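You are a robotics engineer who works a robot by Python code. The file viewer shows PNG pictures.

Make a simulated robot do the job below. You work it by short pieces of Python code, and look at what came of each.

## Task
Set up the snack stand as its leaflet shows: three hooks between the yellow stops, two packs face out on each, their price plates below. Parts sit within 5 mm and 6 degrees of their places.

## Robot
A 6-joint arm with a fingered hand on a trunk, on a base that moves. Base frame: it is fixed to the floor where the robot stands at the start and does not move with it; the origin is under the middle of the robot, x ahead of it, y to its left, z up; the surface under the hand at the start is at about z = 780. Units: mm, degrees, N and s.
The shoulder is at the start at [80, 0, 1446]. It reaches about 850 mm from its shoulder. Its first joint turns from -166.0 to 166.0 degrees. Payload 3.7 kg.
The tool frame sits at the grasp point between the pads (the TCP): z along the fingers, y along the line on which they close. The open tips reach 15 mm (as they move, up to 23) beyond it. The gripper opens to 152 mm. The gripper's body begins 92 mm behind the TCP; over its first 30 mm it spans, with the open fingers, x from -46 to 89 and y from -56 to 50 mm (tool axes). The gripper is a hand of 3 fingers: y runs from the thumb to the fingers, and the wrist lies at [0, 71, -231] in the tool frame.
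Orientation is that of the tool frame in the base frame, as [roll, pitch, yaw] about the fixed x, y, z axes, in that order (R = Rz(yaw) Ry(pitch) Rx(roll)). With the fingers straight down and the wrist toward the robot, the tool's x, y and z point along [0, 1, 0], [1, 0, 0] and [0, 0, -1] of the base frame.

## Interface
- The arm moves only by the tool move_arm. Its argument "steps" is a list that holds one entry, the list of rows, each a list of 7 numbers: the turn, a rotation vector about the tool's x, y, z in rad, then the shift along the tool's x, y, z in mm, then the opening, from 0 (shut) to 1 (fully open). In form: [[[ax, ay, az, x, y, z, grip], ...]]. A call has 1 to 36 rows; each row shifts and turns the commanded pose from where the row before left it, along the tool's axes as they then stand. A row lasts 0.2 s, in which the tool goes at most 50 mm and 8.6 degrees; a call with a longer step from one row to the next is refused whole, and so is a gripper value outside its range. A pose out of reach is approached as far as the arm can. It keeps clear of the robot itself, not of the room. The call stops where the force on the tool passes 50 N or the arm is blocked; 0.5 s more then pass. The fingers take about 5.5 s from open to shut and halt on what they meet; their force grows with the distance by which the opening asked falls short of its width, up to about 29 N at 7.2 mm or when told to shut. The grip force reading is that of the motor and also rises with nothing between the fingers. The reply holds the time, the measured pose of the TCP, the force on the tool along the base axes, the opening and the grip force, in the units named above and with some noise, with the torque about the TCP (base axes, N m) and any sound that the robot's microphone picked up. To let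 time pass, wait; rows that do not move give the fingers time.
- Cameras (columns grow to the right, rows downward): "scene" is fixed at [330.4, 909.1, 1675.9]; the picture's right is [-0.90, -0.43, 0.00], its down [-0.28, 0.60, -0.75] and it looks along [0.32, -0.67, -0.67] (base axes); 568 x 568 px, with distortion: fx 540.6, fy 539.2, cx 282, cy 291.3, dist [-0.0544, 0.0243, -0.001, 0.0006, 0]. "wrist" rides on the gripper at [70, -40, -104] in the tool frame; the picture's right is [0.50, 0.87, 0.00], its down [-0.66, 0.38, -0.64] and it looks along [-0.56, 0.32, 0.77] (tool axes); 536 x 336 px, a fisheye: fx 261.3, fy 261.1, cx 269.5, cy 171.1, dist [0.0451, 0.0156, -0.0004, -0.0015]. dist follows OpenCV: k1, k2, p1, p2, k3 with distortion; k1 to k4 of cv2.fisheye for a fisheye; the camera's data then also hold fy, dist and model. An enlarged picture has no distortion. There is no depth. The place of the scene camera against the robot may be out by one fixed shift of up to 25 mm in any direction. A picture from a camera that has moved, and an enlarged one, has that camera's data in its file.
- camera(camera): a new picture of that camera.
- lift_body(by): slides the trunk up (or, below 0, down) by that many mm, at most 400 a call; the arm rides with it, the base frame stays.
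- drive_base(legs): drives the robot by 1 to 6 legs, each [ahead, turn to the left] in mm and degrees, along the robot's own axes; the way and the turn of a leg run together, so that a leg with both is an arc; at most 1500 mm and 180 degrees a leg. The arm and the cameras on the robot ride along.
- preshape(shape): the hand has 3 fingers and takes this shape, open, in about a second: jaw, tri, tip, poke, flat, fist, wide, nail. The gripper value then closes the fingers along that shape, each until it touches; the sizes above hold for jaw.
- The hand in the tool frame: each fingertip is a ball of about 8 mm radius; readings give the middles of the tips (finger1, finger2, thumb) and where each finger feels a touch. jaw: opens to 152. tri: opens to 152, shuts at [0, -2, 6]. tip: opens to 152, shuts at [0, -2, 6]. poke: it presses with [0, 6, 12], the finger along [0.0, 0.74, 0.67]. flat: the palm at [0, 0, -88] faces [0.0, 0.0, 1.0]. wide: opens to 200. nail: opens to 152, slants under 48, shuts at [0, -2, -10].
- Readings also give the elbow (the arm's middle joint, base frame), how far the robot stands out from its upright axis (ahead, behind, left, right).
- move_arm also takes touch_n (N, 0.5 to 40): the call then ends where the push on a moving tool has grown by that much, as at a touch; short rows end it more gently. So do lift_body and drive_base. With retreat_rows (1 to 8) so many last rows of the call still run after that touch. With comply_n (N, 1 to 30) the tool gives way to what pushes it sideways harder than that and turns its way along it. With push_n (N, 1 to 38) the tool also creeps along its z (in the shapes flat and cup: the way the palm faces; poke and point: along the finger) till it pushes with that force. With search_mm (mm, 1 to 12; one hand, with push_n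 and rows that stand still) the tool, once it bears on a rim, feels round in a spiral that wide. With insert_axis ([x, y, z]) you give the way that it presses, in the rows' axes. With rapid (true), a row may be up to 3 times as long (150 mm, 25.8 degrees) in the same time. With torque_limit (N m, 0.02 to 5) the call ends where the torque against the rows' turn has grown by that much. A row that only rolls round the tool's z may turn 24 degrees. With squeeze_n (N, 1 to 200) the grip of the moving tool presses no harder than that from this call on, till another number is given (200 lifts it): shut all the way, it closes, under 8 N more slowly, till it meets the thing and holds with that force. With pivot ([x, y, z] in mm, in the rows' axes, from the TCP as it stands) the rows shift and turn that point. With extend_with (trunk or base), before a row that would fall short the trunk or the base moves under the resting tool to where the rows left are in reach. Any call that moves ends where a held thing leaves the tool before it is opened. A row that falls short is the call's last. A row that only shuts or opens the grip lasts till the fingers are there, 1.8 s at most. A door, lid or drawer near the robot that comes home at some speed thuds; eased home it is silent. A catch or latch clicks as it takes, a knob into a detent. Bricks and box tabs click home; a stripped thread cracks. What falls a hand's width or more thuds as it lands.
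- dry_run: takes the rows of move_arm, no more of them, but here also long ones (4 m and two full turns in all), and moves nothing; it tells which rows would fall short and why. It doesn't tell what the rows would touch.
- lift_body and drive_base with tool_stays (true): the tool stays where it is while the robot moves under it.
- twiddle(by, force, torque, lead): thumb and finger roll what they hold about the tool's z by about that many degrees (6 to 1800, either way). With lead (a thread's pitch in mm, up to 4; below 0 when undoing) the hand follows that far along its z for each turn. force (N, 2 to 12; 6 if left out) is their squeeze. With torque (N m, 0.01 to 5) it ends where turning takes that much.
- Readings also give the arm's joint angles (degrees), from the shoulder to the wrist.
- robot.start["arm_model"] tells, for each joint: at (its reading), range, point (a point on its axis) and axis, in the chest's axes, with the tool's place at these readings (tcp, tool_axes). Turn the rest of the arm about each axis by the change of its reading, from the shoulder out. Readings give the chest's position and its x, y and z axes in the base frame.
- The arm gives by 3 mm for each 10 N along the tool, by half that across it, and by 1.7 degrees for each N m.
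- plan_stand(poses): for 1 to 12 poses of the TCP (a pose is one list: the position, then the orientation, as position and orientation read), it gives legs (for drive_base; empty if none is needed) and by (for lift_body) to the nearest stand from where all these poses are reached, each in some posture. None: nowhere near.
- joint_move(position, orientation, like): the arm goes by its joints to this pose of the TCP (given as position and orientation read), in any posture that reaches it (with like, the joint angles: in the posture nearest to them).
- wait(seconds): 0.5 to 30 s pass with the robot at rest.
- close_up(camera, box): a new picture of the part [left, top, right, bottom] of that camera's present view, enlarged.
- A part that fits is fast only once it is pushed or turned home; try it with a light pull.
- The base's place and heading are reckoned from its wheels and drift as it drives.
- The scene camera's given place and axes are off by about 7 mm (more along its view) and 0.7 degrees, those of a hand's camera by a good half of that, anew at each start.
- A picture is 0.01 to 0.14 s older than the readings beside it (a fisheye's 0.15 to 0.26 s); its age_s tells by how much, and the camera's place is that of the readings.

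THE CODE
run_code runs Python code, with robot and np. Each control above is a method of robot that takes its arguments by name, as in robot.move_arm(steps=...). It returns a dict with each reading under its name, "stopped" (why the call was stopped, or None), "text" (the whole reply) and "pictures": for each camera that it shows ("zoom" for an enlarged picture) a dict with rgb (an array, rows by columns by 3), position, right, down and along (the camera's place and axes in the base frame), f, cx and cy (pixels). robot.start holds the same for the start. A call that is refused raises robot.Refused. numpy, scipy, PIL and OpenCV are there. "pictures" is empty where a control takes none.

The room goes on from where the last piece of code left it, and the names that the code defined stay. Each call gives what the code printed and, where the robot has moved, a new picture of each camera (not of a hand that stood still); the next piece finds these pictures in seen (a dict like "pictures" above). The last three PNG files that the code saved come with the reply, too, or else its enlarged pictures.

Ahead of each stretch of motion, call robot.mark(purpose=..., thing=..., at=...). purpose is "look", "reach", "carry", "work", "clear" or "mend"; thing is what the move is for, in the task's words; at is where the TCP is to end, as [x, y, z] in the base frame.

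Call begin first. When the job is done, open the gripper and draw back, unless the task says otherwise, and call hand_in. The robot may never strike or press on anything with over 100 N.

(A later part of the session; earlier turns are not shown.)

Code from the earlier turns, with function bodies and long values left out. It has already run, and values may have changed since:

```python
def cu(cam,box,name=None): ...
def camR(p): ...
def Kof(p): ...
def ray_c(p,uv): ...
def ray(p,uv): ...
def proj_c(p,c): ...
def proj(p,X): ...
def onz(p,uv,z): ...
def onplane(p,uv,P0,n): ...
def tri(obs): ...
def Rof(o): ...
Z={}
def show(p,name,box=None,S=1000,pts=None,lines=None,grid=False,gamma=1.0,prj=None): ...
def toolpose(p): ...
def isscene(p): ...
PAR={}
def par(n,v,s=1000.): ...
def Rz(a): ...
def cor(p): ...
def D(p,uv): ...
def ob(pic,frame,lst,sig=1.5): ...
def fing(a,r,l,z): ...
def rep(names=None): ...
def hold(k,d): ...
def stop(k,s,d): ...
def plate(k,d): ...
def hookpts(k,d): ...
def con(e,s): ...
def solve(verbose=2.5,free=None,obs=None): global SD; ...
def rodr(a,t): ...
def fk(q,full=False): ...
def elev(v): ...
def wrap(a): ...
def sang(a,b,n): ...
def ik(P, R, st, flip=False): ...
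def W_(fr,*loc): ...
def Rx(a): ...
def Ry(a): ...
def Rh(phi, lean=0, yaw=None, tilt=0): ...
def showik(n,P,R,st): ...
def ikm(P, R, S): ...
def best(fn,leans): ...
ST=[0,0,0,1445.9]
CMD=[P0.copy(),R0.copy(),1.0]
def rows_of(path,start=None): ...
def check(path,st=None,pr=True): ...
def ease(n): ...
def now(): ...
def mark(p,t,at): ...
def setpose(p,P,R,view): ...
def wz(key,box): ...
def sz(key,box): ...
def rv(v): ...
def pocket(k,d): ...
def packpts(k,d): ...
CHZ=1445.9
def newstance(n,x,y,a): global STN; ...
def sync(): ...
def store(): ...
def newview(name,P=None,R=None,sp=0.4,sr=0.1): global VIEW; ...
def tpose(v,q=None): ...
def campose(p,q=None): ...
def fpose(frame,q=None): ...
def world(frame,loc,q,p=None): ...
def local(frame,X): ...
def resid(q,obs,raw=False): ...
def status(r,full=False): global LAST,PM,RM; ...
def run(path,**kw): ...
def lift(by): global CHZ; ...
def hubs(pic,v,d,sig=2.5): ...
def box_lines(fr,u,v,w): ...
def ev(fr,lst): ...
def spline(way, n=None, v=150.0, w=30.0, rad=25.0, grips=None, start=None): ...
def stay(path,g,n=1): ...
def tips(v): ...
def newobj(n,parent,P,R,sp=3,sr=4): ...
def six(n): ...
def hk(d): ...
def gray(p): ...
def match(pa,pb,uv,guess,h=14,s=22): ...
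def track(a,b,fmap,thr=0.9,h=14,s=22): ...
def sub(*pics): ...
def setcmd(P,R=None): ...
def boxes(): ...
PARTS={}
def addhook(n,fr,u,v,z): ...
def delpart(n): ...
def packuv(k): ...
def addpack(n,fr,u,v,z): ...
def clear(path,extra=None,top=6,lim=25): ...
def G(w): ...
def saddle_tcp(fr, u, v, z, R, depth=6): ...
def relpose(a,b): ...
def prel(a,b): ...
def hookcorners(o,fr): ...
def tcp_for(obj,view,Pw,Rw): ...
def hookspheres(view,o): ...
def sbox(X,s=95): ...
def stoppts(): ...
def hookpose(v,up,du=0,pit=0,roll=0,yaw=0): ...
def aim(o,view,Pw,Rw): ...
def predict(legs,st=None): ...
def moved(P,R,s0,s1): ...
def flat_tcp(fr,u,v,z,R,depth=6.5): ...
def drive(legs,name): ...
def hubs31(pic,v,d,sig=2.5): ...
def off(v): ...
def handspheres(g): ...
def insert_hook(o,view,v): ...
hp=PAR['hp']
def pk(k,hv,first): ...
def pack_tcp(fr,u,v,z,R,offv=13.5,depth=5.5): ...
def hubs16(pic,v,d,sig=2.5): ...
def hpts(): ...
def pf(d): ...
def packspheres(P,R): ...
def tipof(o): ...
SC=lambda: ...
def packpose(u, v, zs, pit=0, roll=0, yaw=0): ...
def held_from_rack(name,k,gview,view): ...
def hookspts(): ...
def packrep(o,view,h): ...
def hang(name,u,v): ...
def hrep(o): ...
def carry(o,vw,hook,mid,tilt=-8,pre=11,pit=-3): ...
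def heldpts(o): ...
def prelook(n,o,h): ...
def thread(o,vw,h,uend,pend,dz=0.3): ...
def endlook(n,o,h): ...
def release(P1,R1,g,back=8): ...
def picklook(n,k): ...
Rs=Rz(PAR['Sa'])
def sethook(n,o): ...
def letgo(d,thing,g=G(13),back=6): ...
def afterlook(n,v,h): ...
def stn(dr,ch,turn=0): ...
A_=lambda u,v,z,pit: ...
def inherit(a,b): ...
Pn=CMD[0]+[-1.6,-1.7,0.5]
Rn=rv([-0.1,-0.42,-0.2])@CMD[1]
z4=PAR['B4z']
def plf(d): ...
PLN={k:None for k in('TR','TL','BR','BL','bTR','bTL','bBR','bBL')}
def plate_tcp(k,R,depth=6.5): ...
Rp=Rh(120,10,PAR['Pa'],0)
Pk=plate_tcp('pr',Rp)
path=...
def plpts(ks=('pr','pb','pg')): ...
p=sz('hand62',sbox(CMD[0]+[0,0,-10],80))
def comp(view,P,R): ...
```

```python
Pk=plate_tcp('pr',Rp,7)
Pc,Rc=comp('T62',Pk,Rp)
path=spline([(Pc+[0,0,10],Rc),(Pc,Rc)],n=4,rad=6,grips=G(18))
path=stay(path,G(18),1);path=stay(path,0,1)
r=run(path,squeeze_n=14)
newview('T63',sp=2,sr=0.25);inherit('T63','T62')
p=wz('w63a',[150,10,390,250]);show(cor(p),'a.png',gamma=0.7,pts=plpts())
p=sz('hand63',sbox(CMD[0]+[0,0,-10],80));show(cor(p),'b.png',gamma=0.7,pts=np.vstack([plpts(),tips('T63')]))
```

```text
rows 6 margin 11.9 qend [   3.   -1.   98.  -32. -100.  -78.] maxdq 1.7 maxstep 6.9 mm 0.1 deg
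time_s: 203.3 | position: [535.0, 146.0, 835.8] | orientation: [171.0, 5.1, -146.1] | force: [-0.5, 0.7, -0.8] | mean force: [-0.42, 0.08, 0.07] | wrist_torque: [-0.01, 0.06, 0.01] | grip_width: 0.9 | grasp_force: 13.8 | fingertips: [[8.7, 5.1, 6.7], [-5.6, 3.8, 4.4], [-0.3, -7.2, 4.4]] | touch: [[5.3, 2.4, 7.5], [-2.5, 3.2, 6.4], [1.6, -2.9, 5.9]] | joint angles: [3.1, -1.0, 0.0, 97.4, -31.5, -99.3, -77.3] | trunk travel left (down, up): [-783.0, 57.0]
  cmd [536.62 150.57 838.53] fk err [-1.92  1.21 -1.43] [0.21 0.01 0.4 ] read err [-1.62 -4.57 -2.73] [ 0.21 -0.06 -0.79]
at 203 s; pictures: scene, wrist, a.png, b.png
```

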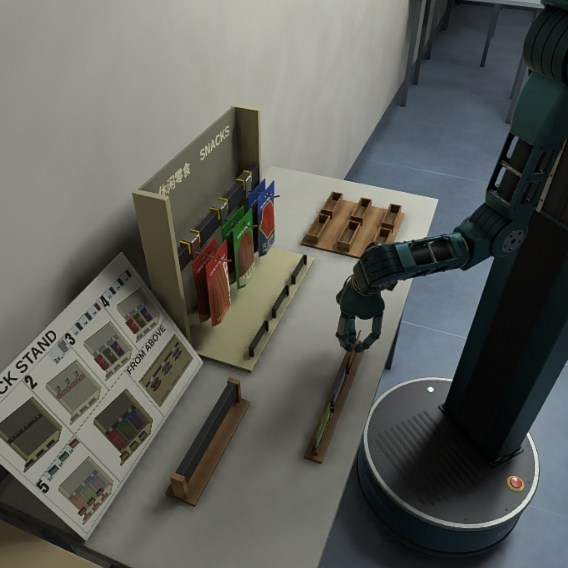

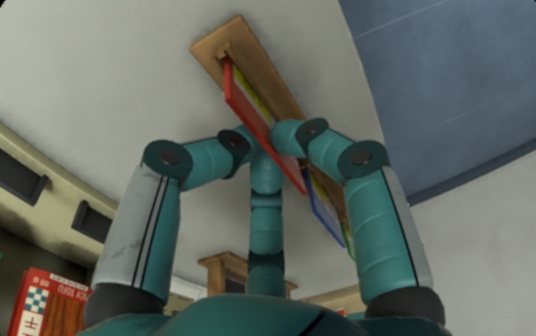

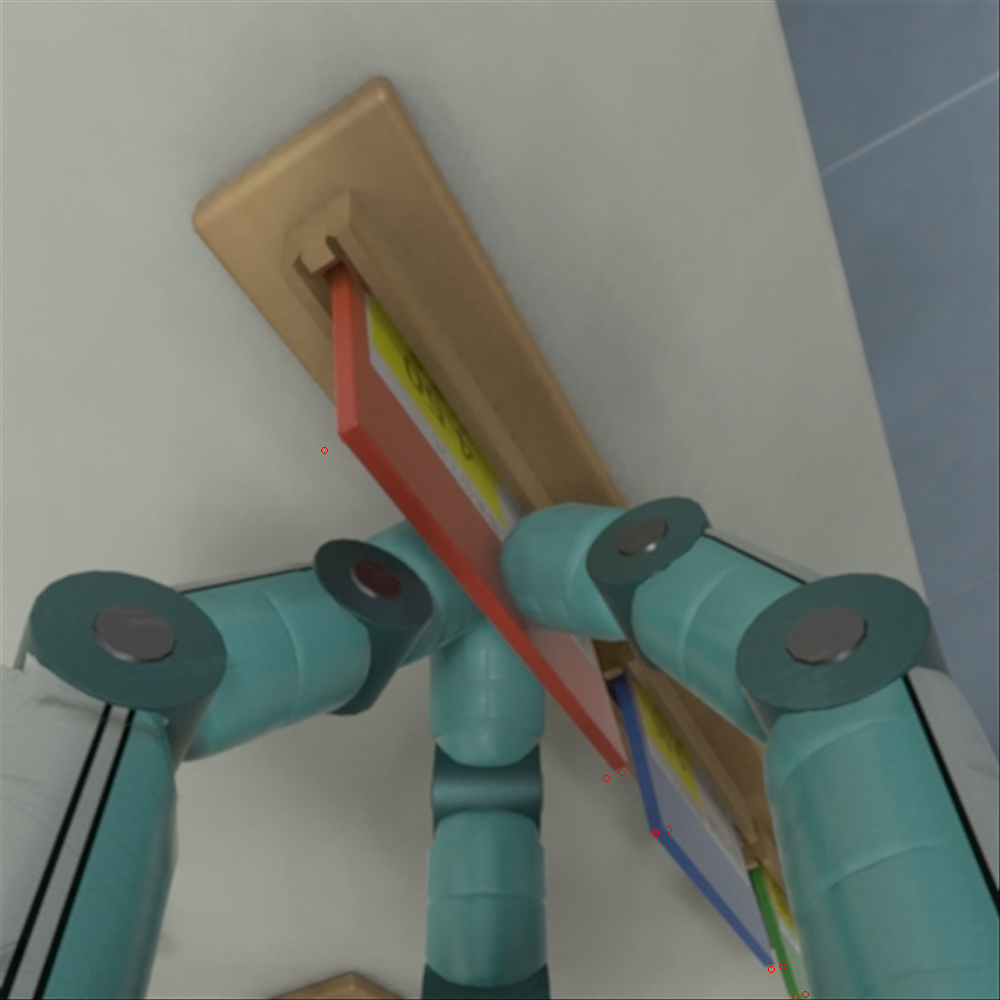

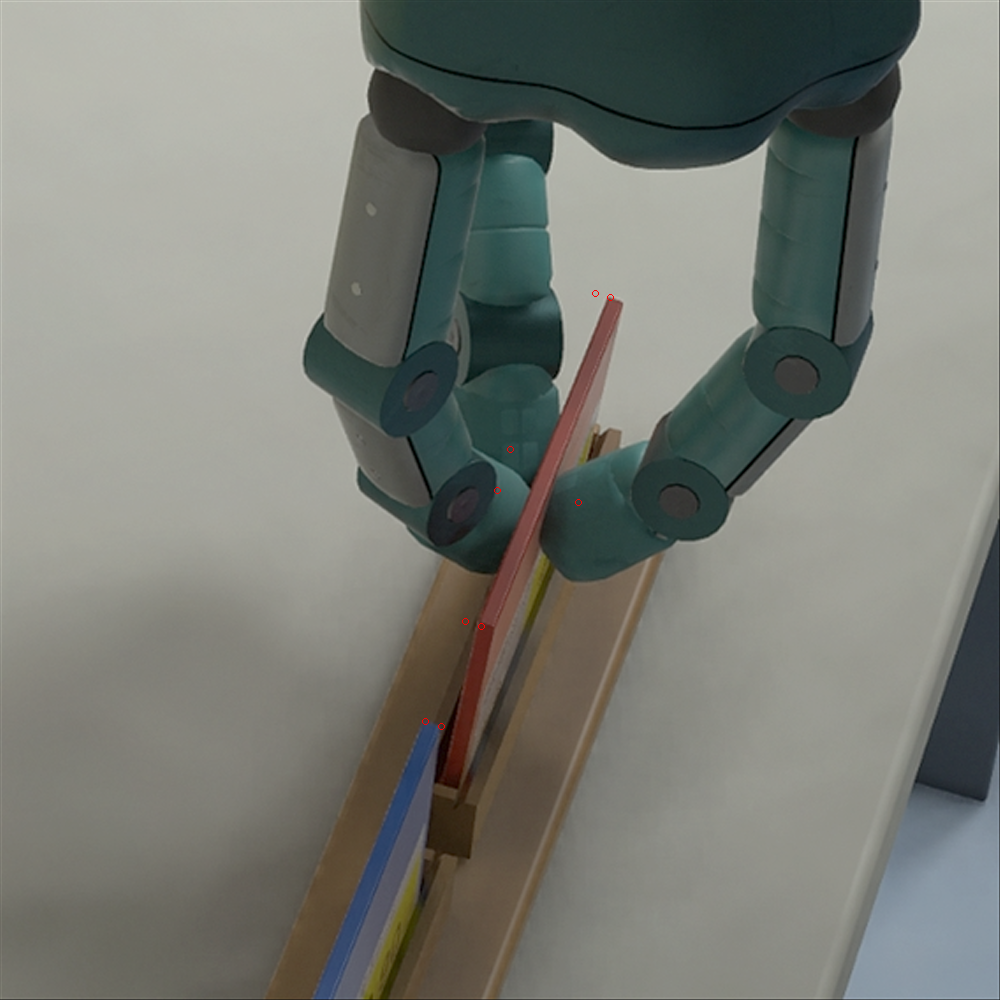

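```python
def platepose(u,v,zb,pit=0,roll=0,yaw=0):
    R=Rz(PAR['Sa']+yaw)@Ry(pit)@Rx(roll);return W_('S',u,v,zb)+R[:,2]*PAR['pH'],R
def held_plate(name,k,view,du=-1.5):
    P,R=fpose(view);newobj(name,view,R.T@(W_('P',PAR[k+'_u']+du,PAR[k+'_v'],PAR['plh']+0.5)-P),R.T@Rz(PAR['Pa']),2,4)
def platespheres(P,R): return np.array([[*(P+R@[0,v,z]),1.4] for v in(-40,-20,0,20,40) for z in(-1,-25,-51)])
HU=(PAR['hu0']+PAR['hu1'])/2
held_plate('OPr0','pr','T63',-2.2);delpart('pr') if False else PARTS.pop('pr')
EX=platespheres(*relpose('T63','OPr0'))
def platecarry(o,vw,v):
    Pe,Re=tcp_for(o,vw,*platepose(HU,v,51));Pe=Pe+[1.2,1.5,0.5]
    d=(CMD[0]-Pe)*[1,1,0];d/=np.linalg.norm(d)
    return [(CMD[0]+[0,0,34],CMD[1].copy()),(Pe+d*45+[0,0,12],Re),(Pe,Re)]
path=spline(platecarry('OPr0','T63',hp),v=130,rad=[9,30,5]);m=check(path);clear(path,EX,lim=30)
print(np.array([local('P',x[0]) for x in path[:5]]))
```

```text
rows 12 margin 9.1 qend [ 18.  34.  56. -31. -86. -86.] maxdq 7.4 maxstep 30.1 mm 0.0 deg
  clear: prack:-6.5(held@0), HLtip:4.3(body@11), table:8.6(held@0), holderL:9.7(held@11), HLpeg:17.2(body@11), pb:19.2(held@3)
[[   3.75 -103.11   63.57]
 [   3.75 -103.11   76.79]
 [  10.53 -102.01   93.51]
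 [  35.02  -98.03   96.83]
 [  62.84  -93.5   100.42]]
at 203 s; pictures: none, as the robot has not moved
```

```python
def platecarry(o,vw,v,pit=-2):
    Pe,Re=tcp_for(o,vw,*platepose(HU-0.5,v,51,pit));Pe=Pe+[1.0,1.0,0.5]
    d=(CMD[0]-Pe)*[1,1,0];d/=np.linalg.norm(d)
    return [(CMD[0]+[0,0,38],CMD[1].copy()),(Pe+d*45+[0,0,10],Re),(Pe,Re)]
path=spline(platecarry('OPr0','T63',hp),v=110,rad=[9,30,5]);clear(path,EX,lim=30)
print(np.array([local('P',x[0]) for x in path[:5]]))
mark('carry','red price plate',W_('S',17,hp,63))
r=run(path)
newview('T64',sp=2,sr=0.25)
newobj('OPr1','T64',*relpose('T63','OPr0'),sp=2,sr=4)
def hoverlook(n,o,v):
    pts=np.vstack([ev(o,plf(PLN)),hpts()])
    p=wz(f'w{n}a',[180,20,370,210]);show(cor(p),'a.png',gamma=0.6,pts=pts)
    p=sz(f'hand{n}',sbox(W_('S',HU,v,60),62));show(cor(p),'b.png',gamma=0.6,pts=pts)
    p=sz(f's{n}c',sbox(W_('S',40,v,200),130));show(cor(p),'c.png',gamma=0.7)
hoverlook(64,'OPr1',hp)
```

```text
clear: prack:-6.5(held@0), table:8.6(held@0), holderL:9.7(held@13), HLtip:10.2(body@13), pb:19.3(held@3), HLpeg:23.3(body@13)
[[   3.75 -103.11   62.34]
 [   3.75 -103.11   72.29]
 [   3.75 -103.11   87.57]
 [  16.87 -100.98   98.03]
 [  39.19  -97.36  100.14]]
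rows 14 margin 8.8 qend [ 18.  31.  60. -33. -86. -86.] maxdq 6.0 maxstep 25.9 mm 0.3 deg
time_s: 206.5 | position: [740.0, 192.2, 879.9] | orientation: [172.0, 6.6, -146.3] | force: [0.7, 0.0, -0.8] | wrist_torque: [0.0, 0.01, 0.0] | grip_width: 1.0 | grasp_force: 13.6 | fingertips: [[8.7, 5.1, 6.7], [-5.6, 3.8, 4.4], [-0.3, -7.2, 4.4]] | touch: [[5.7, 2.5, 6.4], [-1.6, 3.0, 5.7], [0.8, -3.1, 4.2]] | joint angles: [17.7, 31.5, 0.0, 59.0, -32.3, -85.4, -85.6] | trunk travel left (down, up): [-783.0, 57.0]
  cmd [737.55 201.55 881.69] fk err [-0.42  1.   -1.1 ] [0.23 0.14 0.26] read err [ 2.45 -9.35 -1.79] [ 0.19  0.27 -0.97]
at 207 s; pictures: scene, wrist, a.png, b.png, c.png
```

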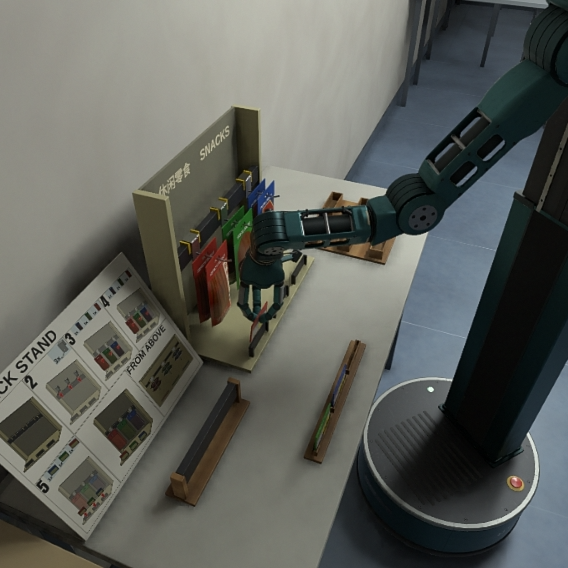

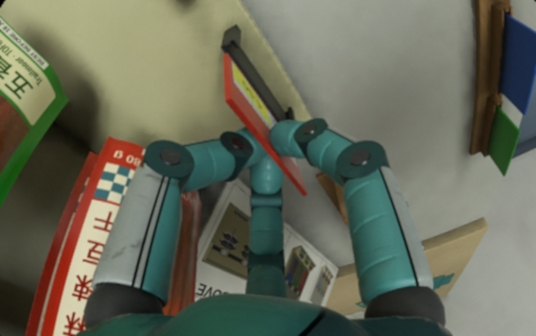

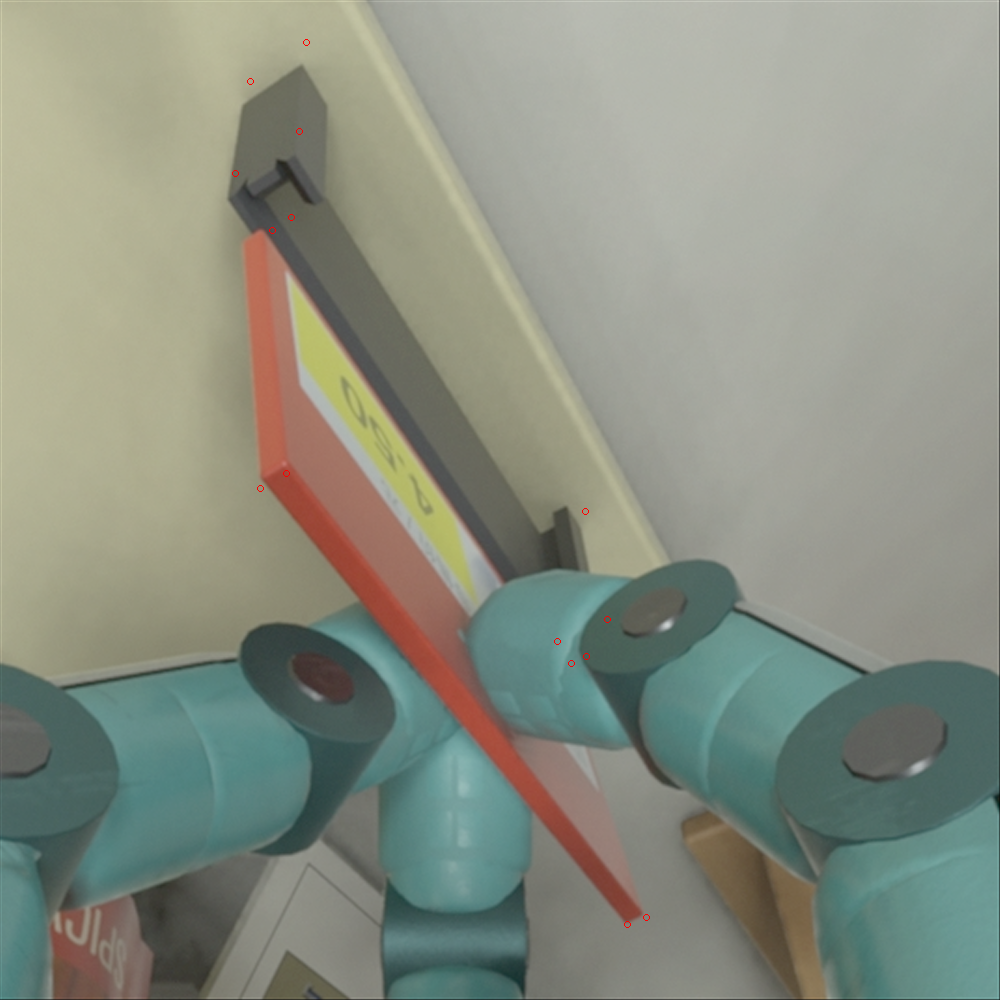

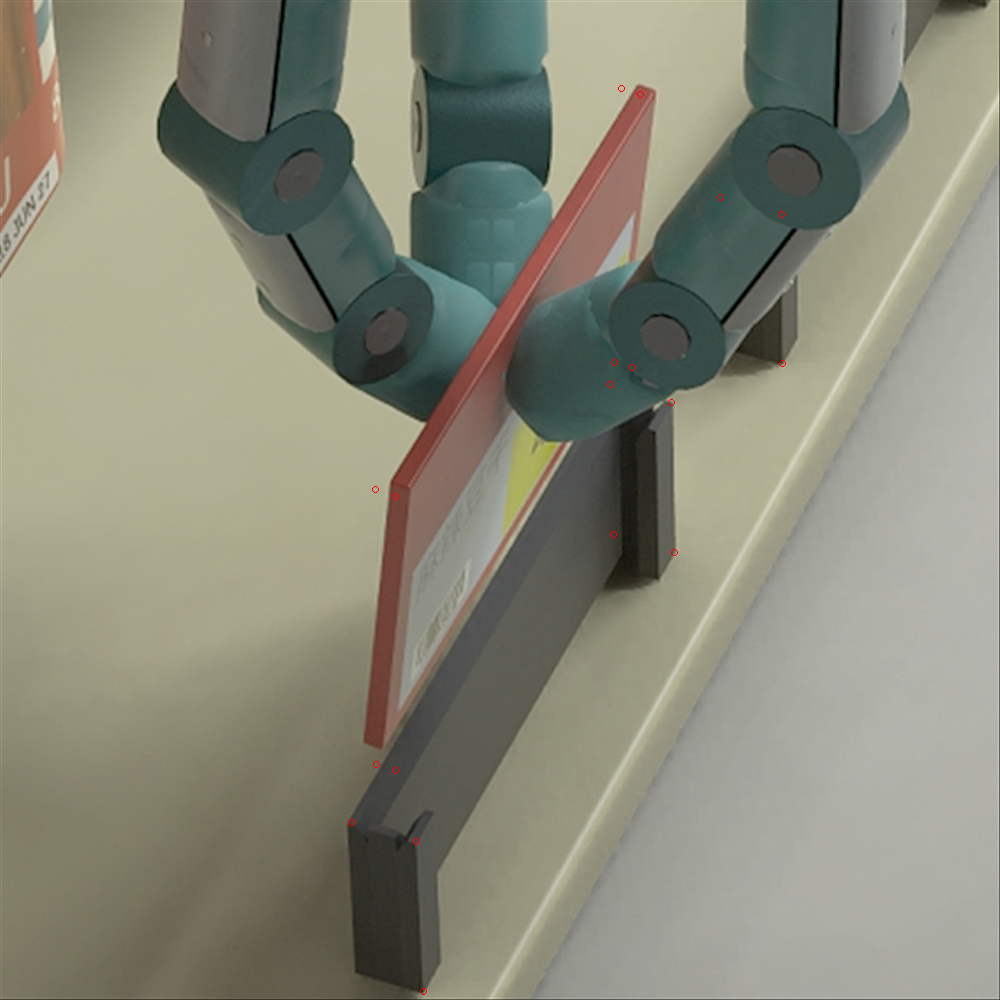

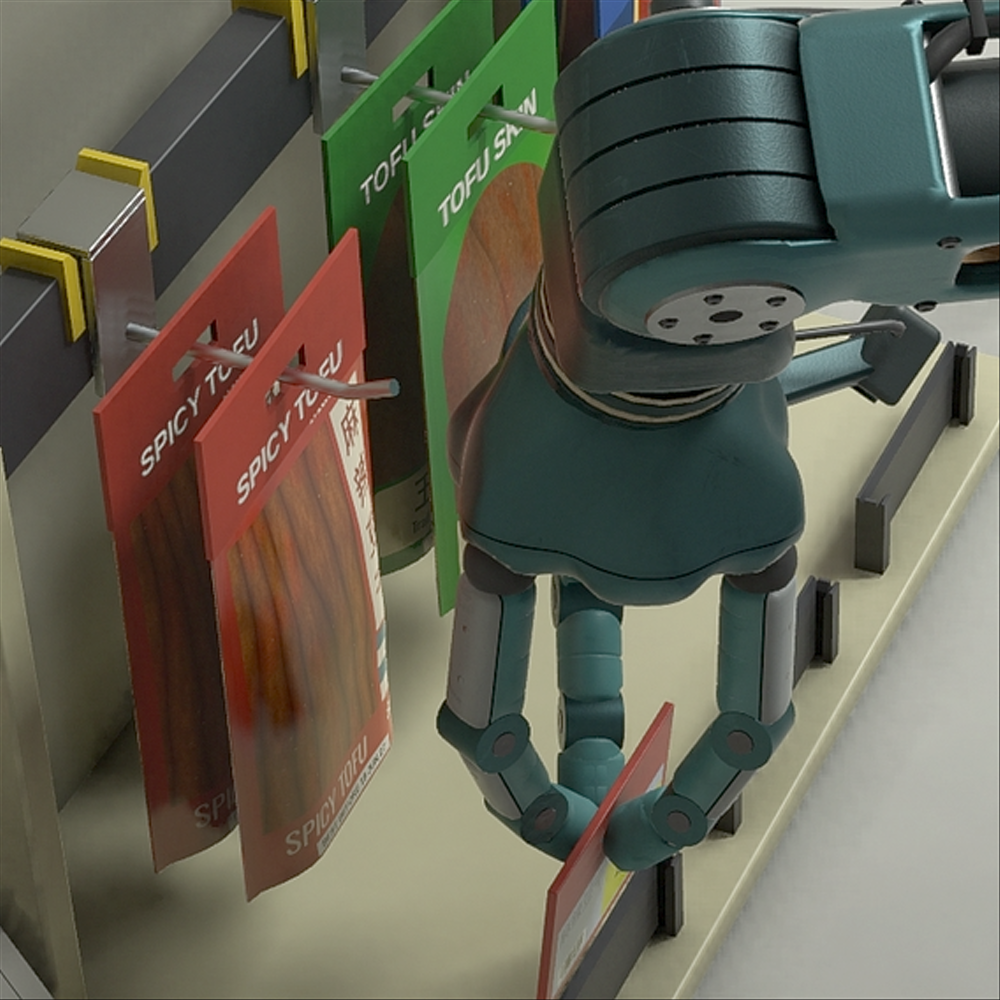

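```python
ob('w64a','S',hold('L',dict(RFB=(302,65),RBB=(243,105),RFT=(294,156),RBT=(227,199),RIB=(327,106),LIB=(567,506))))
ob('w64a','OPr1',plf(dict(TR=(285,465),bTR=(261,480),BR=(263,228),bBR=(244,241),TL=(642,915),bTL=(626,922))))
ob('hand64','OPr1',plf(dict(TR=(656,90),bTR=(638,84),TL=(409,486),bTL=(390,480),BL=(383,749),bBL=(364,743))))
solve(free=six('T64')+six('OPr1')+['pH'],obs=sub('w64a','hand64'))
def plrep(o,vw):
    prel('S',o);print('bottom',local('S',np.array([W_(o,0,s*PAR['plw'],-PAR['pH']) for s in(-1,0,1)])),'HU',HU,PAR['pH']);print(local(o,tips(vw)),off(vw))
plrep('OPr1','T64');print({k:round(float(v),2) for k,v in SD.items()})
```

```text
rms 1.6137820088807542
   w64a (hu1,hp-hw,tb+hh) [227. 199.] [ 5.11 -0.72]
OPr1 in S [ 12.38 128.02 103.23] rpy [ 0.13 -5.76 -0.74]
bottom [[ 17.09  87.26  51.39]
 [ 17.6  128.07  51.49]
 [ 18.12 168.89  51.58]] HU 14.72164109671584 52.00365659224838
[[-6.02  1.18 -8.6 ]
 [ 7.18  6.83 -6.29]
 [ 8.03 -5.15 -8.49]] [-0.79 -1.97 -1.06]
{'T64_x': 0.19, 'T64_y': 0.17, 'T64_z': 0.38, 'T64_a': 0.14, 'T64_b': 0.12, 'T64_c': 0.12, 'OPr1_x': 0.12, 'OPr1_y': 0.15, 'OPr1_z': 0.25, 'OPr1_a': 0.13, 'OPr1_b': 0.15, 'OPr1_c': 0.11, 'pH': 0.25}
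at 207 s; pictures: none, as the robot has not moved
```

```python
def insert(o,vw,v):
    Pv,Rv=fpose(vw)
    A=lambda zb,pit:comp(vw,*tcp_for(o,vw,*platepose(HU,v,zb,pit)))
    path=spline([A(46,-3.5),A(38,-3),A(26,-1.8),A(12.3,-1)],n=13,v=30,w=15,rad=[3,3,3,3])
    check(path);clear([(P+Pv-CMD[0],R,g) for P,R,g in path]);return path
path=insert('OPr1','T64',hp)
```

```text
rows 13 margin 28.9 qend [ 19.  39.  36. -31. -76. -82.] maxdq 2.7 maxstep 4.7 mm 0.9 deg
  clear: holderL:4.7(th0@12), HLtip:7.1(body@4), hungAbelly:17.0(body@12), HLpeg:19.7(body@5)
at 207 s; pictures: none, as the robot has not moved
```

```python
r=run(path,touch_n=3.5)
newview('T65',sp=2,sr=0.25);inherit('T65','T64')
newobj('OPr2','T65',*relpose('T64','OPr1'),sp=1,sr=4)
def seatlook(n,v):
    newobj('OZ','S',[HU,v,12+PAR['pH']],np.eye(3))
    pts=np.vstack([ev('OZ',plf(PLN)),hpts()])
    p=wz(f'w{n}a',[180,20,370,210]);show(cor(p),'a.png',gamma=0.6,pts=pts)
    p=sz(f'hand{n}',sbox(W_('S',HU,v,45),62));show(cor(p),'b.png',gamma=0.6,pts=pts)
seatlook(65,hp)
```

```text
rows 13 margin 28.9 qend [ 19.  39.  36. -31. -76. -82.] maxdq 2.7 maxstep 4.7 mm 0.9 deg
time_s: 209.5 | position: [739.8, 195.8, 840.0] | orientation: [170.1, 2.5, -145.6] | force: [0.8, 0.0, -0.1] | wrist_torque: [0.0, -0.05, -0.02] | grip_width: 1.1 | grasp_force: 13.8 | fingertips: [[8.7, 5.1, 6.7], [-5.6, 3.8, 4.4], [-0.3, -7.2, 4.4]] | touch: [[4.9, 2.9, 6.8], [-2.5, 3.0, 7.2], [1.0, -3.2, 5.4]] | joint angles: [18.5, 40.0, 0.0, 34.5, -31.4, -74.5, -80.8] | trunk travel left (down, up): [-783.0, 57.0]
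  cmd [738.6  203.6  842.37] fk err [-1.12  1.17 -1.49] [-0.12 -0.01  0.23] read err [ 1.2  -7.8  -2.37] [-0.07 -0.01 -0.84]
at 209 s; pictures: scene, wrist, a.png, b.png
```

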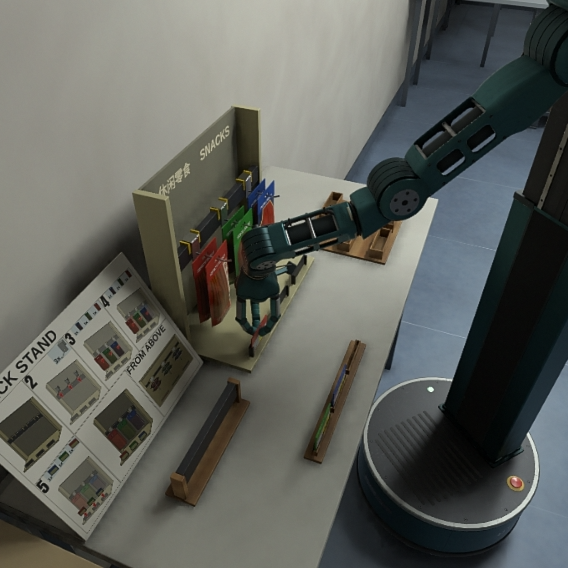

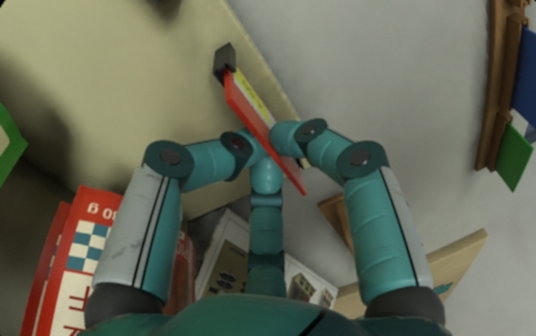

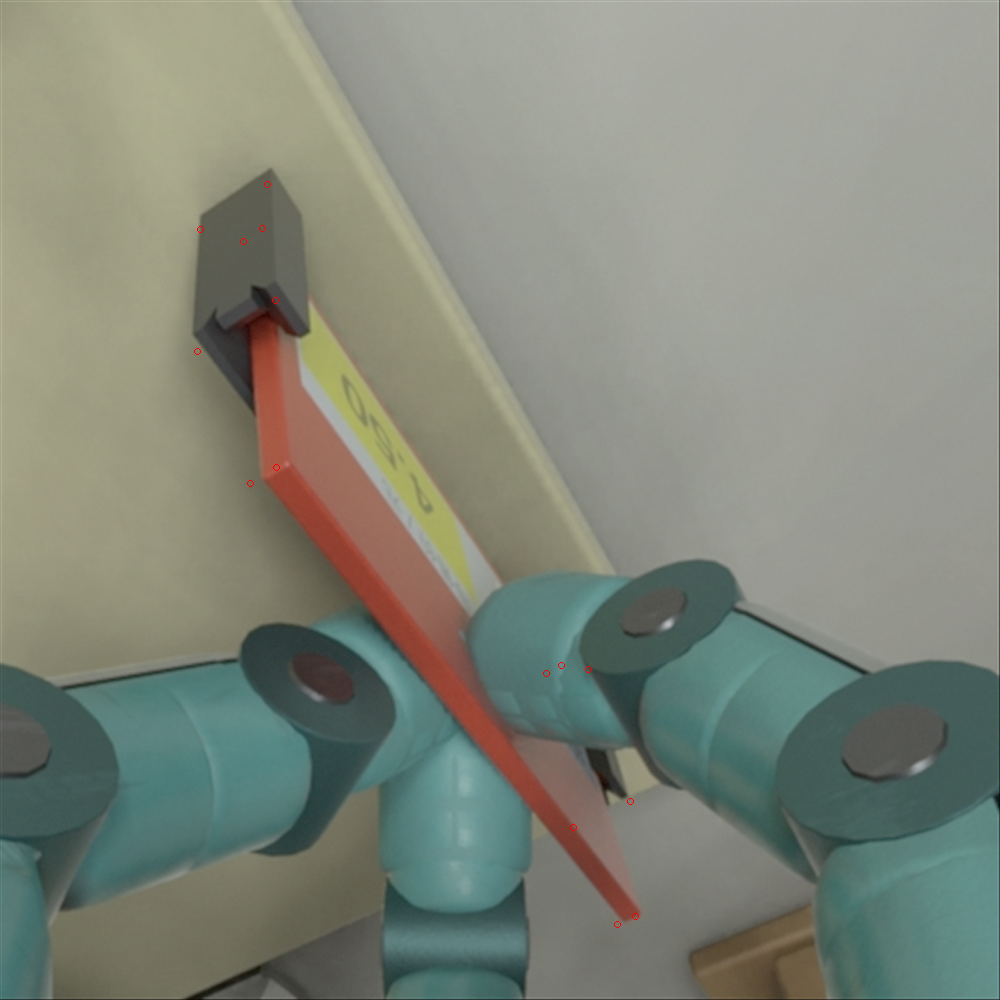

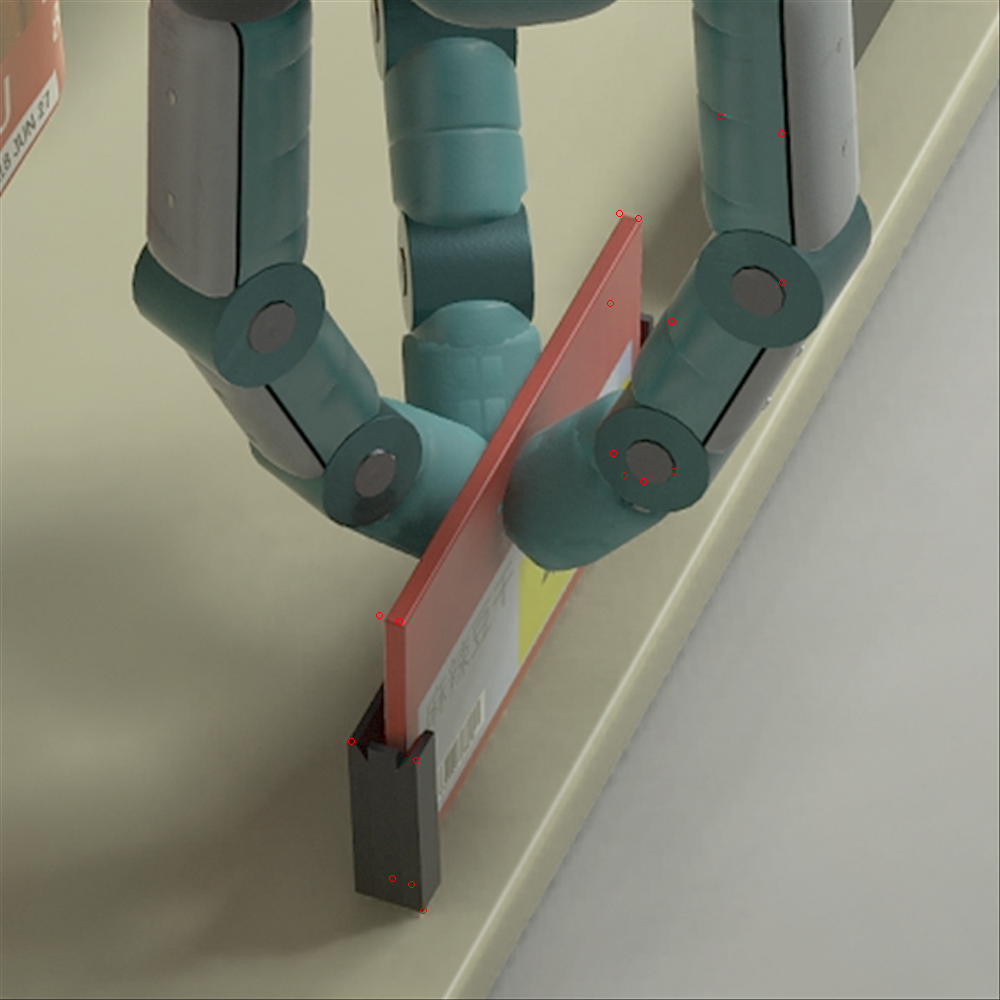

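```python
def plate_tcp(k,R,depth=7): return W_('P',PAR[k+'_u']+3.4,PAR[k+'_v']-0.5,PAR['plh']-depth)-R[:,2]*5.3
def addplate(n,v): PARTS[n]=('S',(HU-2,HU+1.4),(v-41,v+41),(12,64))
addplate('setR',hp)
def leave_to(k):
    Pk=plate_tcp(k,Rp)+[1.2,1.5,0.9]
    P0,R0_=CMD[0].copy(),CMD[1].copy()
    first=[(P0,R0_,G(19))]
    rest=spline([(P0+Rs@[0,0,28],Rh(120,10,None,0)),(Pk+[3,0,34],Rp),(Pk,Rp)],v=120,rad=[9,14,5],start=list(first[0]))
    return first,rest,Pk
first,rest,Pk=leave_to('pg')
check(first+rest);clear(first+rest,lim=30,top=8);print([float(round(check([x],pr=False),1)) for x in rest])
print(np.array([local('S',x[0]) for x in rest[:5]]));print(np.array([local('P',x[0]) for x in rest[-5:]]))
```

```text
rows 17 margin 12.7 qend [-15.  33.  48. -28. -95. -54.] maxdq 7.6 maxstep 30.0 mm 1.4 deg
  clear: pg:2.6(f10@15), setR:3.1(f10@2), holderL:6.4(th0@0), HLtip:6.7(body@4), hungAbelly:16.0(body@0), prack:19.3(th0@16), HLpeg:19.4(body@3), hungA:28.4(body@2)
[37.0, 35.1, 31.2, 28.6, 26.0, 23.5, 21.0, 18.6, 16.6, 14.9, 13.6, 12.7, 13.2, 16.5, 18.9, 19.8]
[[ 19.36 131.85  65.97]
 [ 19.36 131.85  75.43]
 [ 16.98 133.89  89.23]
 [  1.57 147.06  90.82]
 [-16.94 162.89  91.02]]
[[ 23.76  91.14  92.64]
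 [  9.08 103.37  87.81]
 [  5.99 104.99  72.59]
 [  5.09 105.07  62.41]
 [  4.78 105.1   58.81]]
at 209 s; pictures: none, as the robot has not moved
```

```python
def go_next(prev,thing,first,rest,Pk):
    mark('clear',prev,first[0][0]);run(first)
    mark('reach',thing,Pk);return run(rest)
r=go_next('red price plate','green price plate',first,rest,Pk)
newview('T66',sp=2,sr=0.25)
p=wz('w66a',[150,10,390,250]);show(cor(p),'a.png',gamma=0.7,pts=plpts(('pb','pg')))
p=sz('hand66',sbox(CMD[0]+[0,0,-10],80));show(cor(p),'b.png',gamma=0.7,pts=np.vstack([plpts(('pb','pg')),tips('T66')]))
p=sz('s66c',sbox(W_('S',HU,hp,45),62));show(cor(p),'c.png',gamma=0.6,pts=ev('OZ',plf(PLN)))
```

```text
rows 1 margin 34.5 qend [ 19.  39.  36. -31. -76. -82.] maxdq 0 maxstep 0.0 mm 0.0 deg
time_s: 210.8 | position: [740.0, 196.0, 840.0] | orientation: [170.2, 2.4, -145.5] | force: [0.5, -0.7, 0.1] | mean force: [0.1, -0.2, 0.17] | wrist_torque: [0.0, 0.03, -0.01] | grip_width: 17.2 | grasp_force: 0.1 | fingertips: [[16.4, 8.9, 7.2], [-14.6, 9.1, 6.1], [0.5, -16.7, 6.3]] | joint angles: [18.4, 40.0, 0.0, 34.6, -31.4, -74.5, -80.8] | trunk travel left (down, up): [-783.0, 57.0]
  cmd [738.6  203.6  842.37] fk err [-1.1   2.26 -1.05] [-0.07 -0.09  0.33] read err [ 1.4  -7.6  -2.37] [-0.21  0.01 -0.74]
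rows 16 margin 12.7 qend [-15.  33.  48. -28. -95. -54.] maxdq 7.6 maxstep 30.0 mm 1.4 deg
time_s: 214.4 | position: [521.8, 353.7, 835.4] | orientation: [171.1, 4.7, -146.6] | force: [-0.3, 0.4, 0.1] | wrist_torque: [-0.03, 0.0, 0.0] | grip_width: 17.1 | grasp_force: 0.1 | fingertips: [[16.4, 8.9, 7.2], [-14.6, 8.6, 7.1], [0.1, -16.2, 7.1]] | joint angles: [-15.0, 33.1, 0.0, 46.6, -27.9, -94.4, -52.9] | trunk travel left (down, up): [-783.0, 57.0]
  cmd [519.44 358.07 838.56] fk err [-2.78  0.63 -1.96] [ 0.02  0.33 -0.02] read err [ 2.36 -4.37 -3.16] [ 0.02  0.35 -1.22]
at 214 s; pictures: scene, wrist, a.png, b.png, c.png
```

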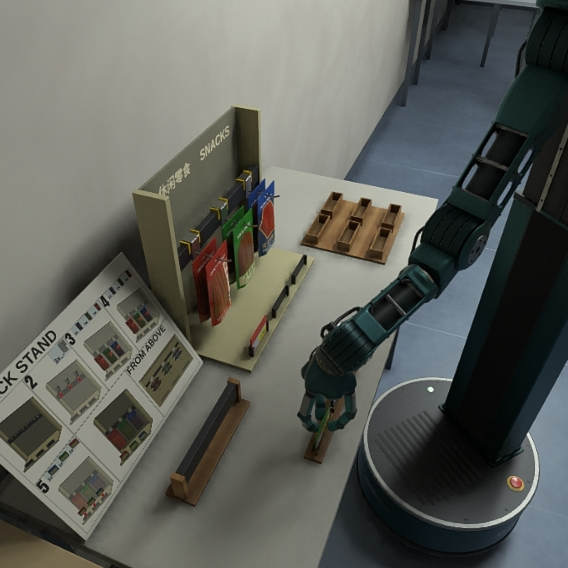

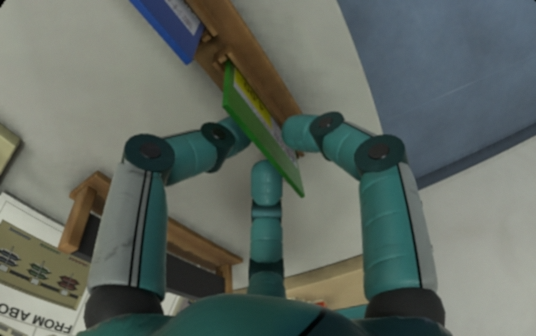

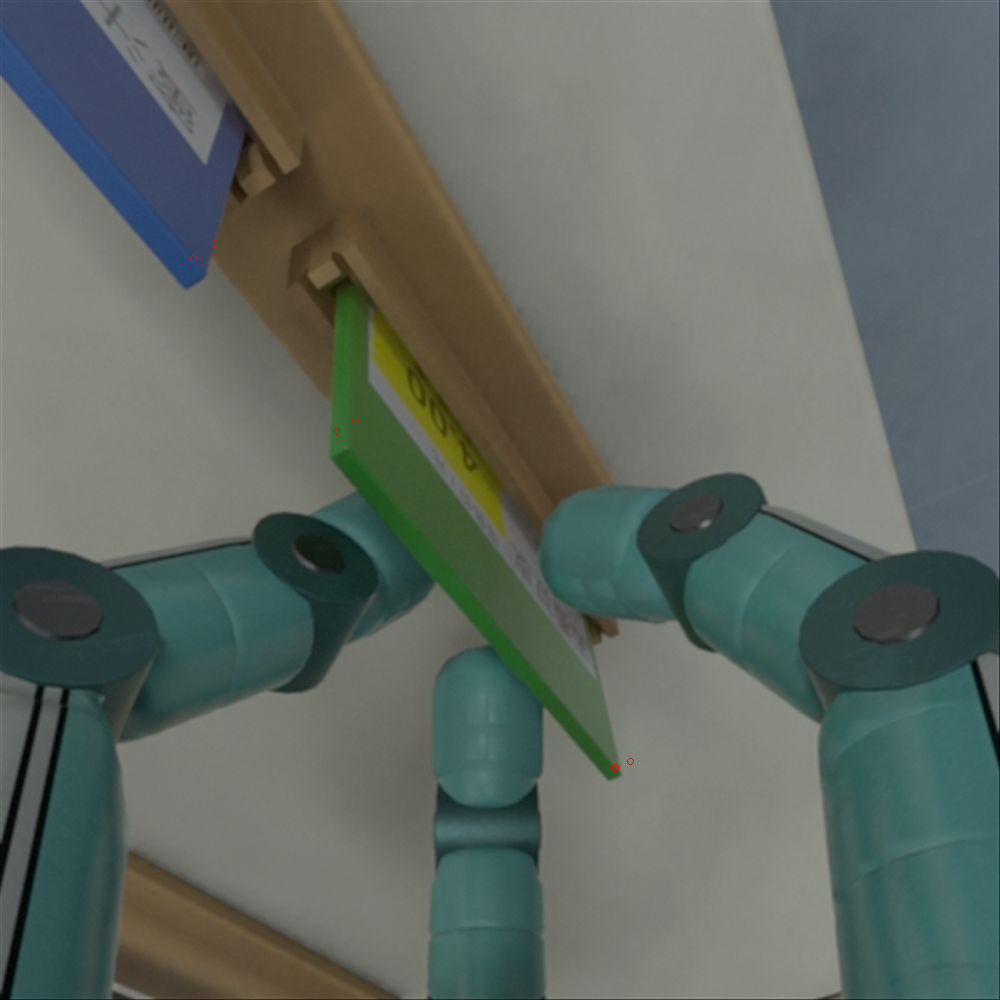

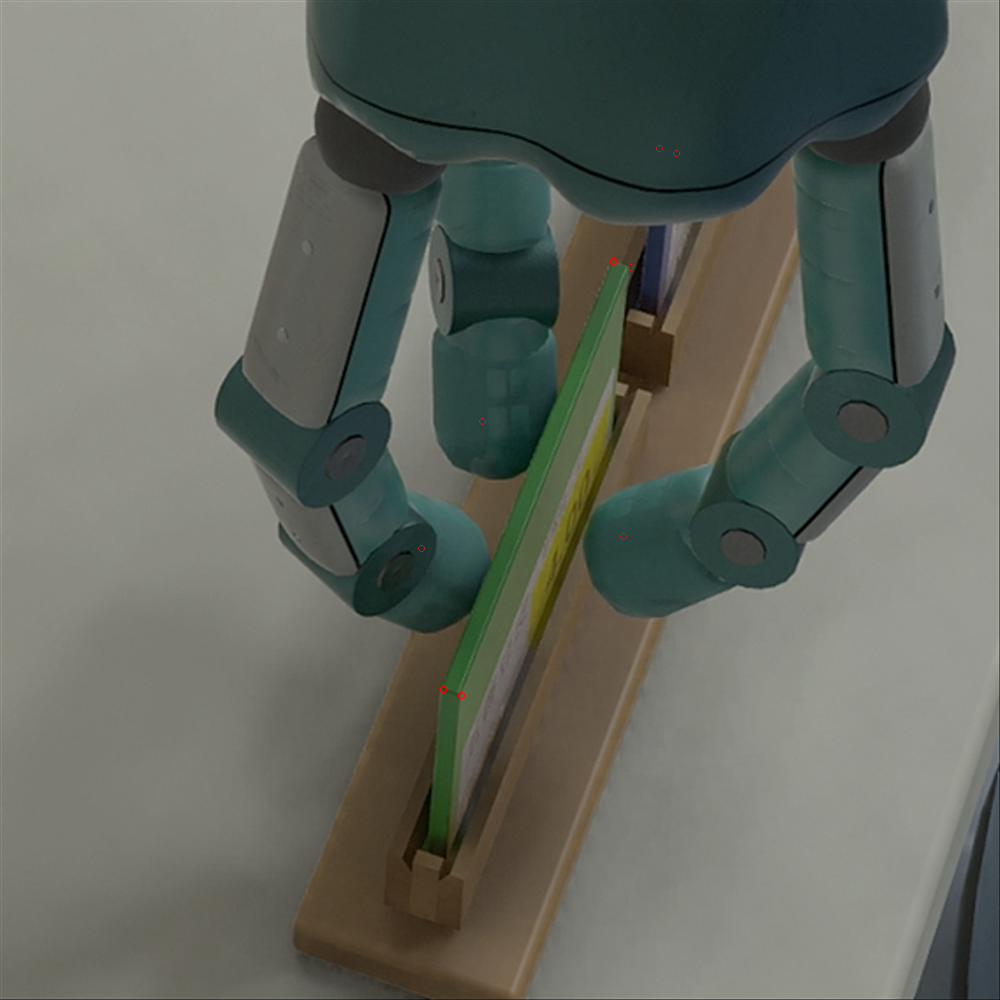

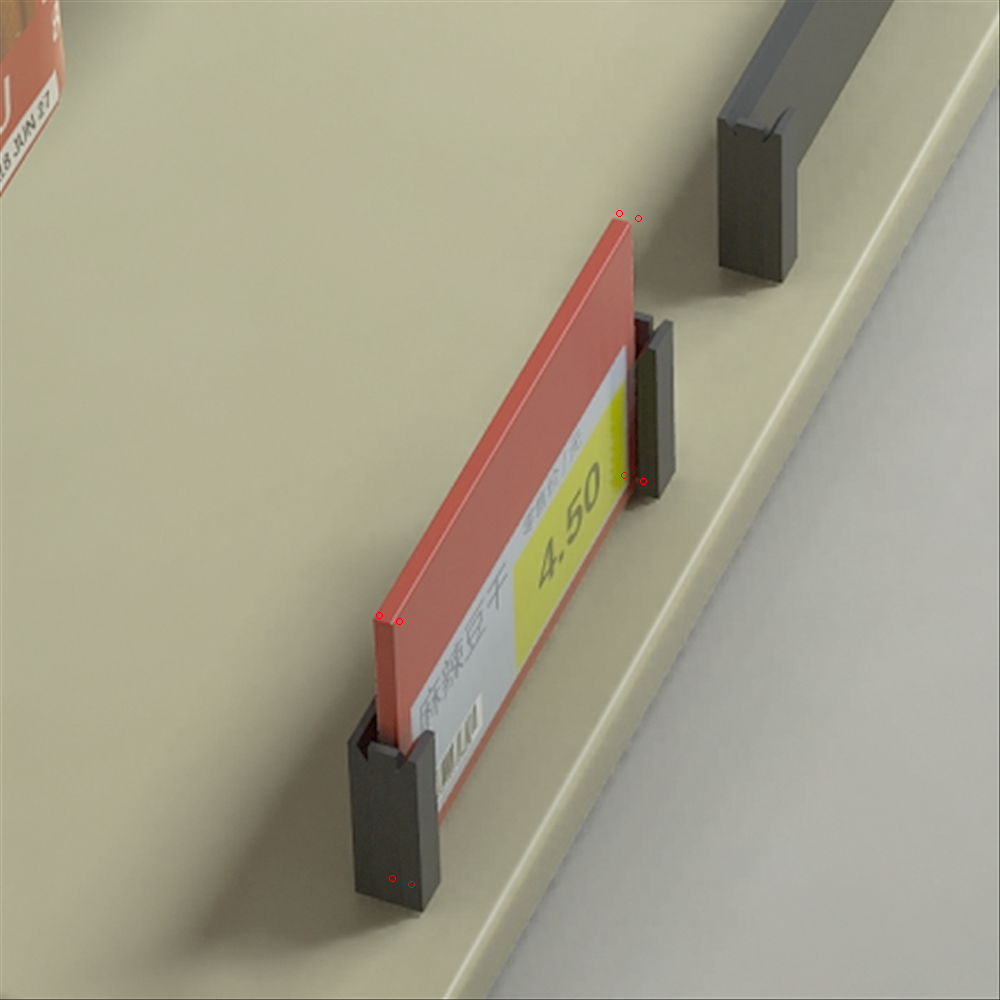

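```python
ob('w66a','P',plate('pg',dict(RB=(329,457),RF=(349,446),LB=(608,780),LF=(622,774)))+plate('pb',dict(LB=(186,290),LF=(206,277))))
solve(free=six('T66'),obs=sub('w66a'));print(off('T66'));print(local('P',tips('T66')))
dP=plate_tcp('pg',Rp)-fpose('T66')[0];print(dP);assert np.linalg.norm(dP)<4
P1=CMD[0]+dP*[1,0,0.7]
r=run([(P1,CMD[1].copy(),G(14)),(P1,CMD[1].copy(),0)],squeeze_n=14)
newview('T67',sp=2,sr=0.25);inherit('T67','T66')
held_plate('OPg0','pg','T67',0);PARTS.pop('pg')
EX=platespheres(*relpose('T67','OPg0'))
def platecarry(o,vw,v,pit=-1,via=None):
    Pe,Re=tcp_for(o,vw,*platepose(HU-1.5,v,51,pit));Pe=Pe+[0.8,1.8,0.8]
    return [(CMD[0]+[0,0,38],CMD[1].copy()),(Pe+Rs@[-50,22,8],Re),(Pe,Re)]
path=spline(platecarry('OPg0','T67',0),v=130,rad=[9,35,5]);check(path);clear(path,EX,lim=30,top=8)
print(np.array([local('P',x[0]) for x in path[:6]]))
```

```text
rms 0.6523399772025908
[-2.27 -1.97 -0.87]
[[-16.3  104.12  50.77]
 [ 10.7  119.09  53.55]
 [ 10.36  90.72  48.48]]
[ 1.07  0.47 -0.03]
rows 2 margin 19.9 qend [-15.  33.  48. -28. -95. -54.] maxdq 0.0 maxstep 1.1 mm 0.0 deg
time_s: 215.9 | position: [523.3, 355.0, 836.1] | orientation: [171.2, 4.7, -146.5] | force: [0.6, 0.7, -0.6] | wrist_torque: [0.0, 0.04, -0.01] | grip_width: 0.2 | grasp_force: 13.9 | fingertips: [[9.9, 6.2, 5.7], [-5.5, 2.1, 5.9], [-0.3, -6.2, 6.0]] | touch: [[4.7, 2.5, 5.1], -, -] | joint angles: [-14.9, 33.3, 0.0, 46.2, -28.0, -94.2, -52.9] | trunk travel left (down, up): [-783.0, 57.0]
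  cmd [520.5  358.07 838.53] fk err [-2.57  0.74 -2.  ] [-0.03  0.26 -0.01] read err [ 2.8  -3.07 -2.43] [-0.06  0.3  -1.13]
rows 18 margin 9.7 qend [  33.   21.   77.  -29.  -85. -103.] maxdq 6.1 maxstep 33.9 mm 0.1 deg
  clear: prack:-4.9(held@0), table:8.6(held@0), holderM:9.4(held@17), HMtip:10.3(body@17), pb:11.6(held@4), HMpeg:23.1(body@17), hungBbelly:29.7(body@17)
[[  5.84 105.    62.43]
 [  5.84 105.    72.79]
 [  5.87 104.95  89.03]
 [ 13.73  90.22  97.46]
 [ 25.71  67.77  98.47]
 [ 39.27  42.35  99.62]]
at 216 s; pictures: scene, wrist
```

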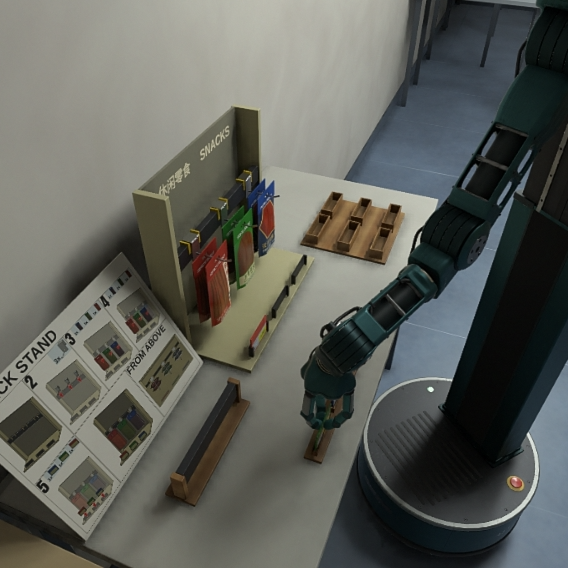

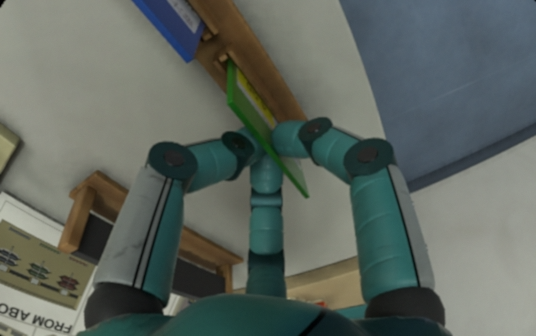

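```python
way=platecarry('OPg0','T67',0);way.insert(1,(W_('P',62,80,100),way[1][1]))
path=spline(way,v=130,rad=[9,40,35,5]);clear(path,EX,lim=30,top=8)
mark('carry','green price plate',W_('S',18,0,63))
r=run(path)
newview('T68',sp=2,sr=0.25)
newobj('OPg1','T68',*relpose('T67','OPg0'),sp=2,sr=4)
hoverlook(68,'OPg1',0)
```

```text
clear: prack:-4.9(held@0), table:8.6(held@0), holderM:9.4(held@18), HMtip:10.3(body@18), pb:22.4(held@3), HMpeg:23.1(body@18), hungBbelly:29.7(body@18)
rows 19 margin 11.8 qend [  33.   21.   77.  -29.  -85. -103.] maxdq 5.7 maxstep 33.1 mm 0.4 deg
time_s: 220.1 | position: [747.0, 64.3, 879.0] | orientation: [171.6, 6.1, -146.4] | force: [0.5, 0.0, -0.6] | wrist_torque: [0.02, -0.04, 0.01] | grip_width: 0.2 | grasp_force: 14.4 | fingertips: [[9.9, 6.2, 5.7], [-5.5, 2.1, 5.9], [-0.3, -6.2, 6.0]] | touch: [[5.0, 2.7, 4.6], -, -] | joint angles: [33.0, 21.1, 0.0, 76.5, -29.4, -84.3, -102.6] | trunk travel left (down, up): [-783.0, 57.0]
  cmd [747.38  71.85 881.33] fk err [-0.75  2.23 -1.75] [ 0.11 -0.13  0.11] read err [-0.38 -7.55 -2.33] [ 0.18 -0.09 -1.02]
at 220 s; pictures: scene, wrist, a.png, b.png, c.png
```

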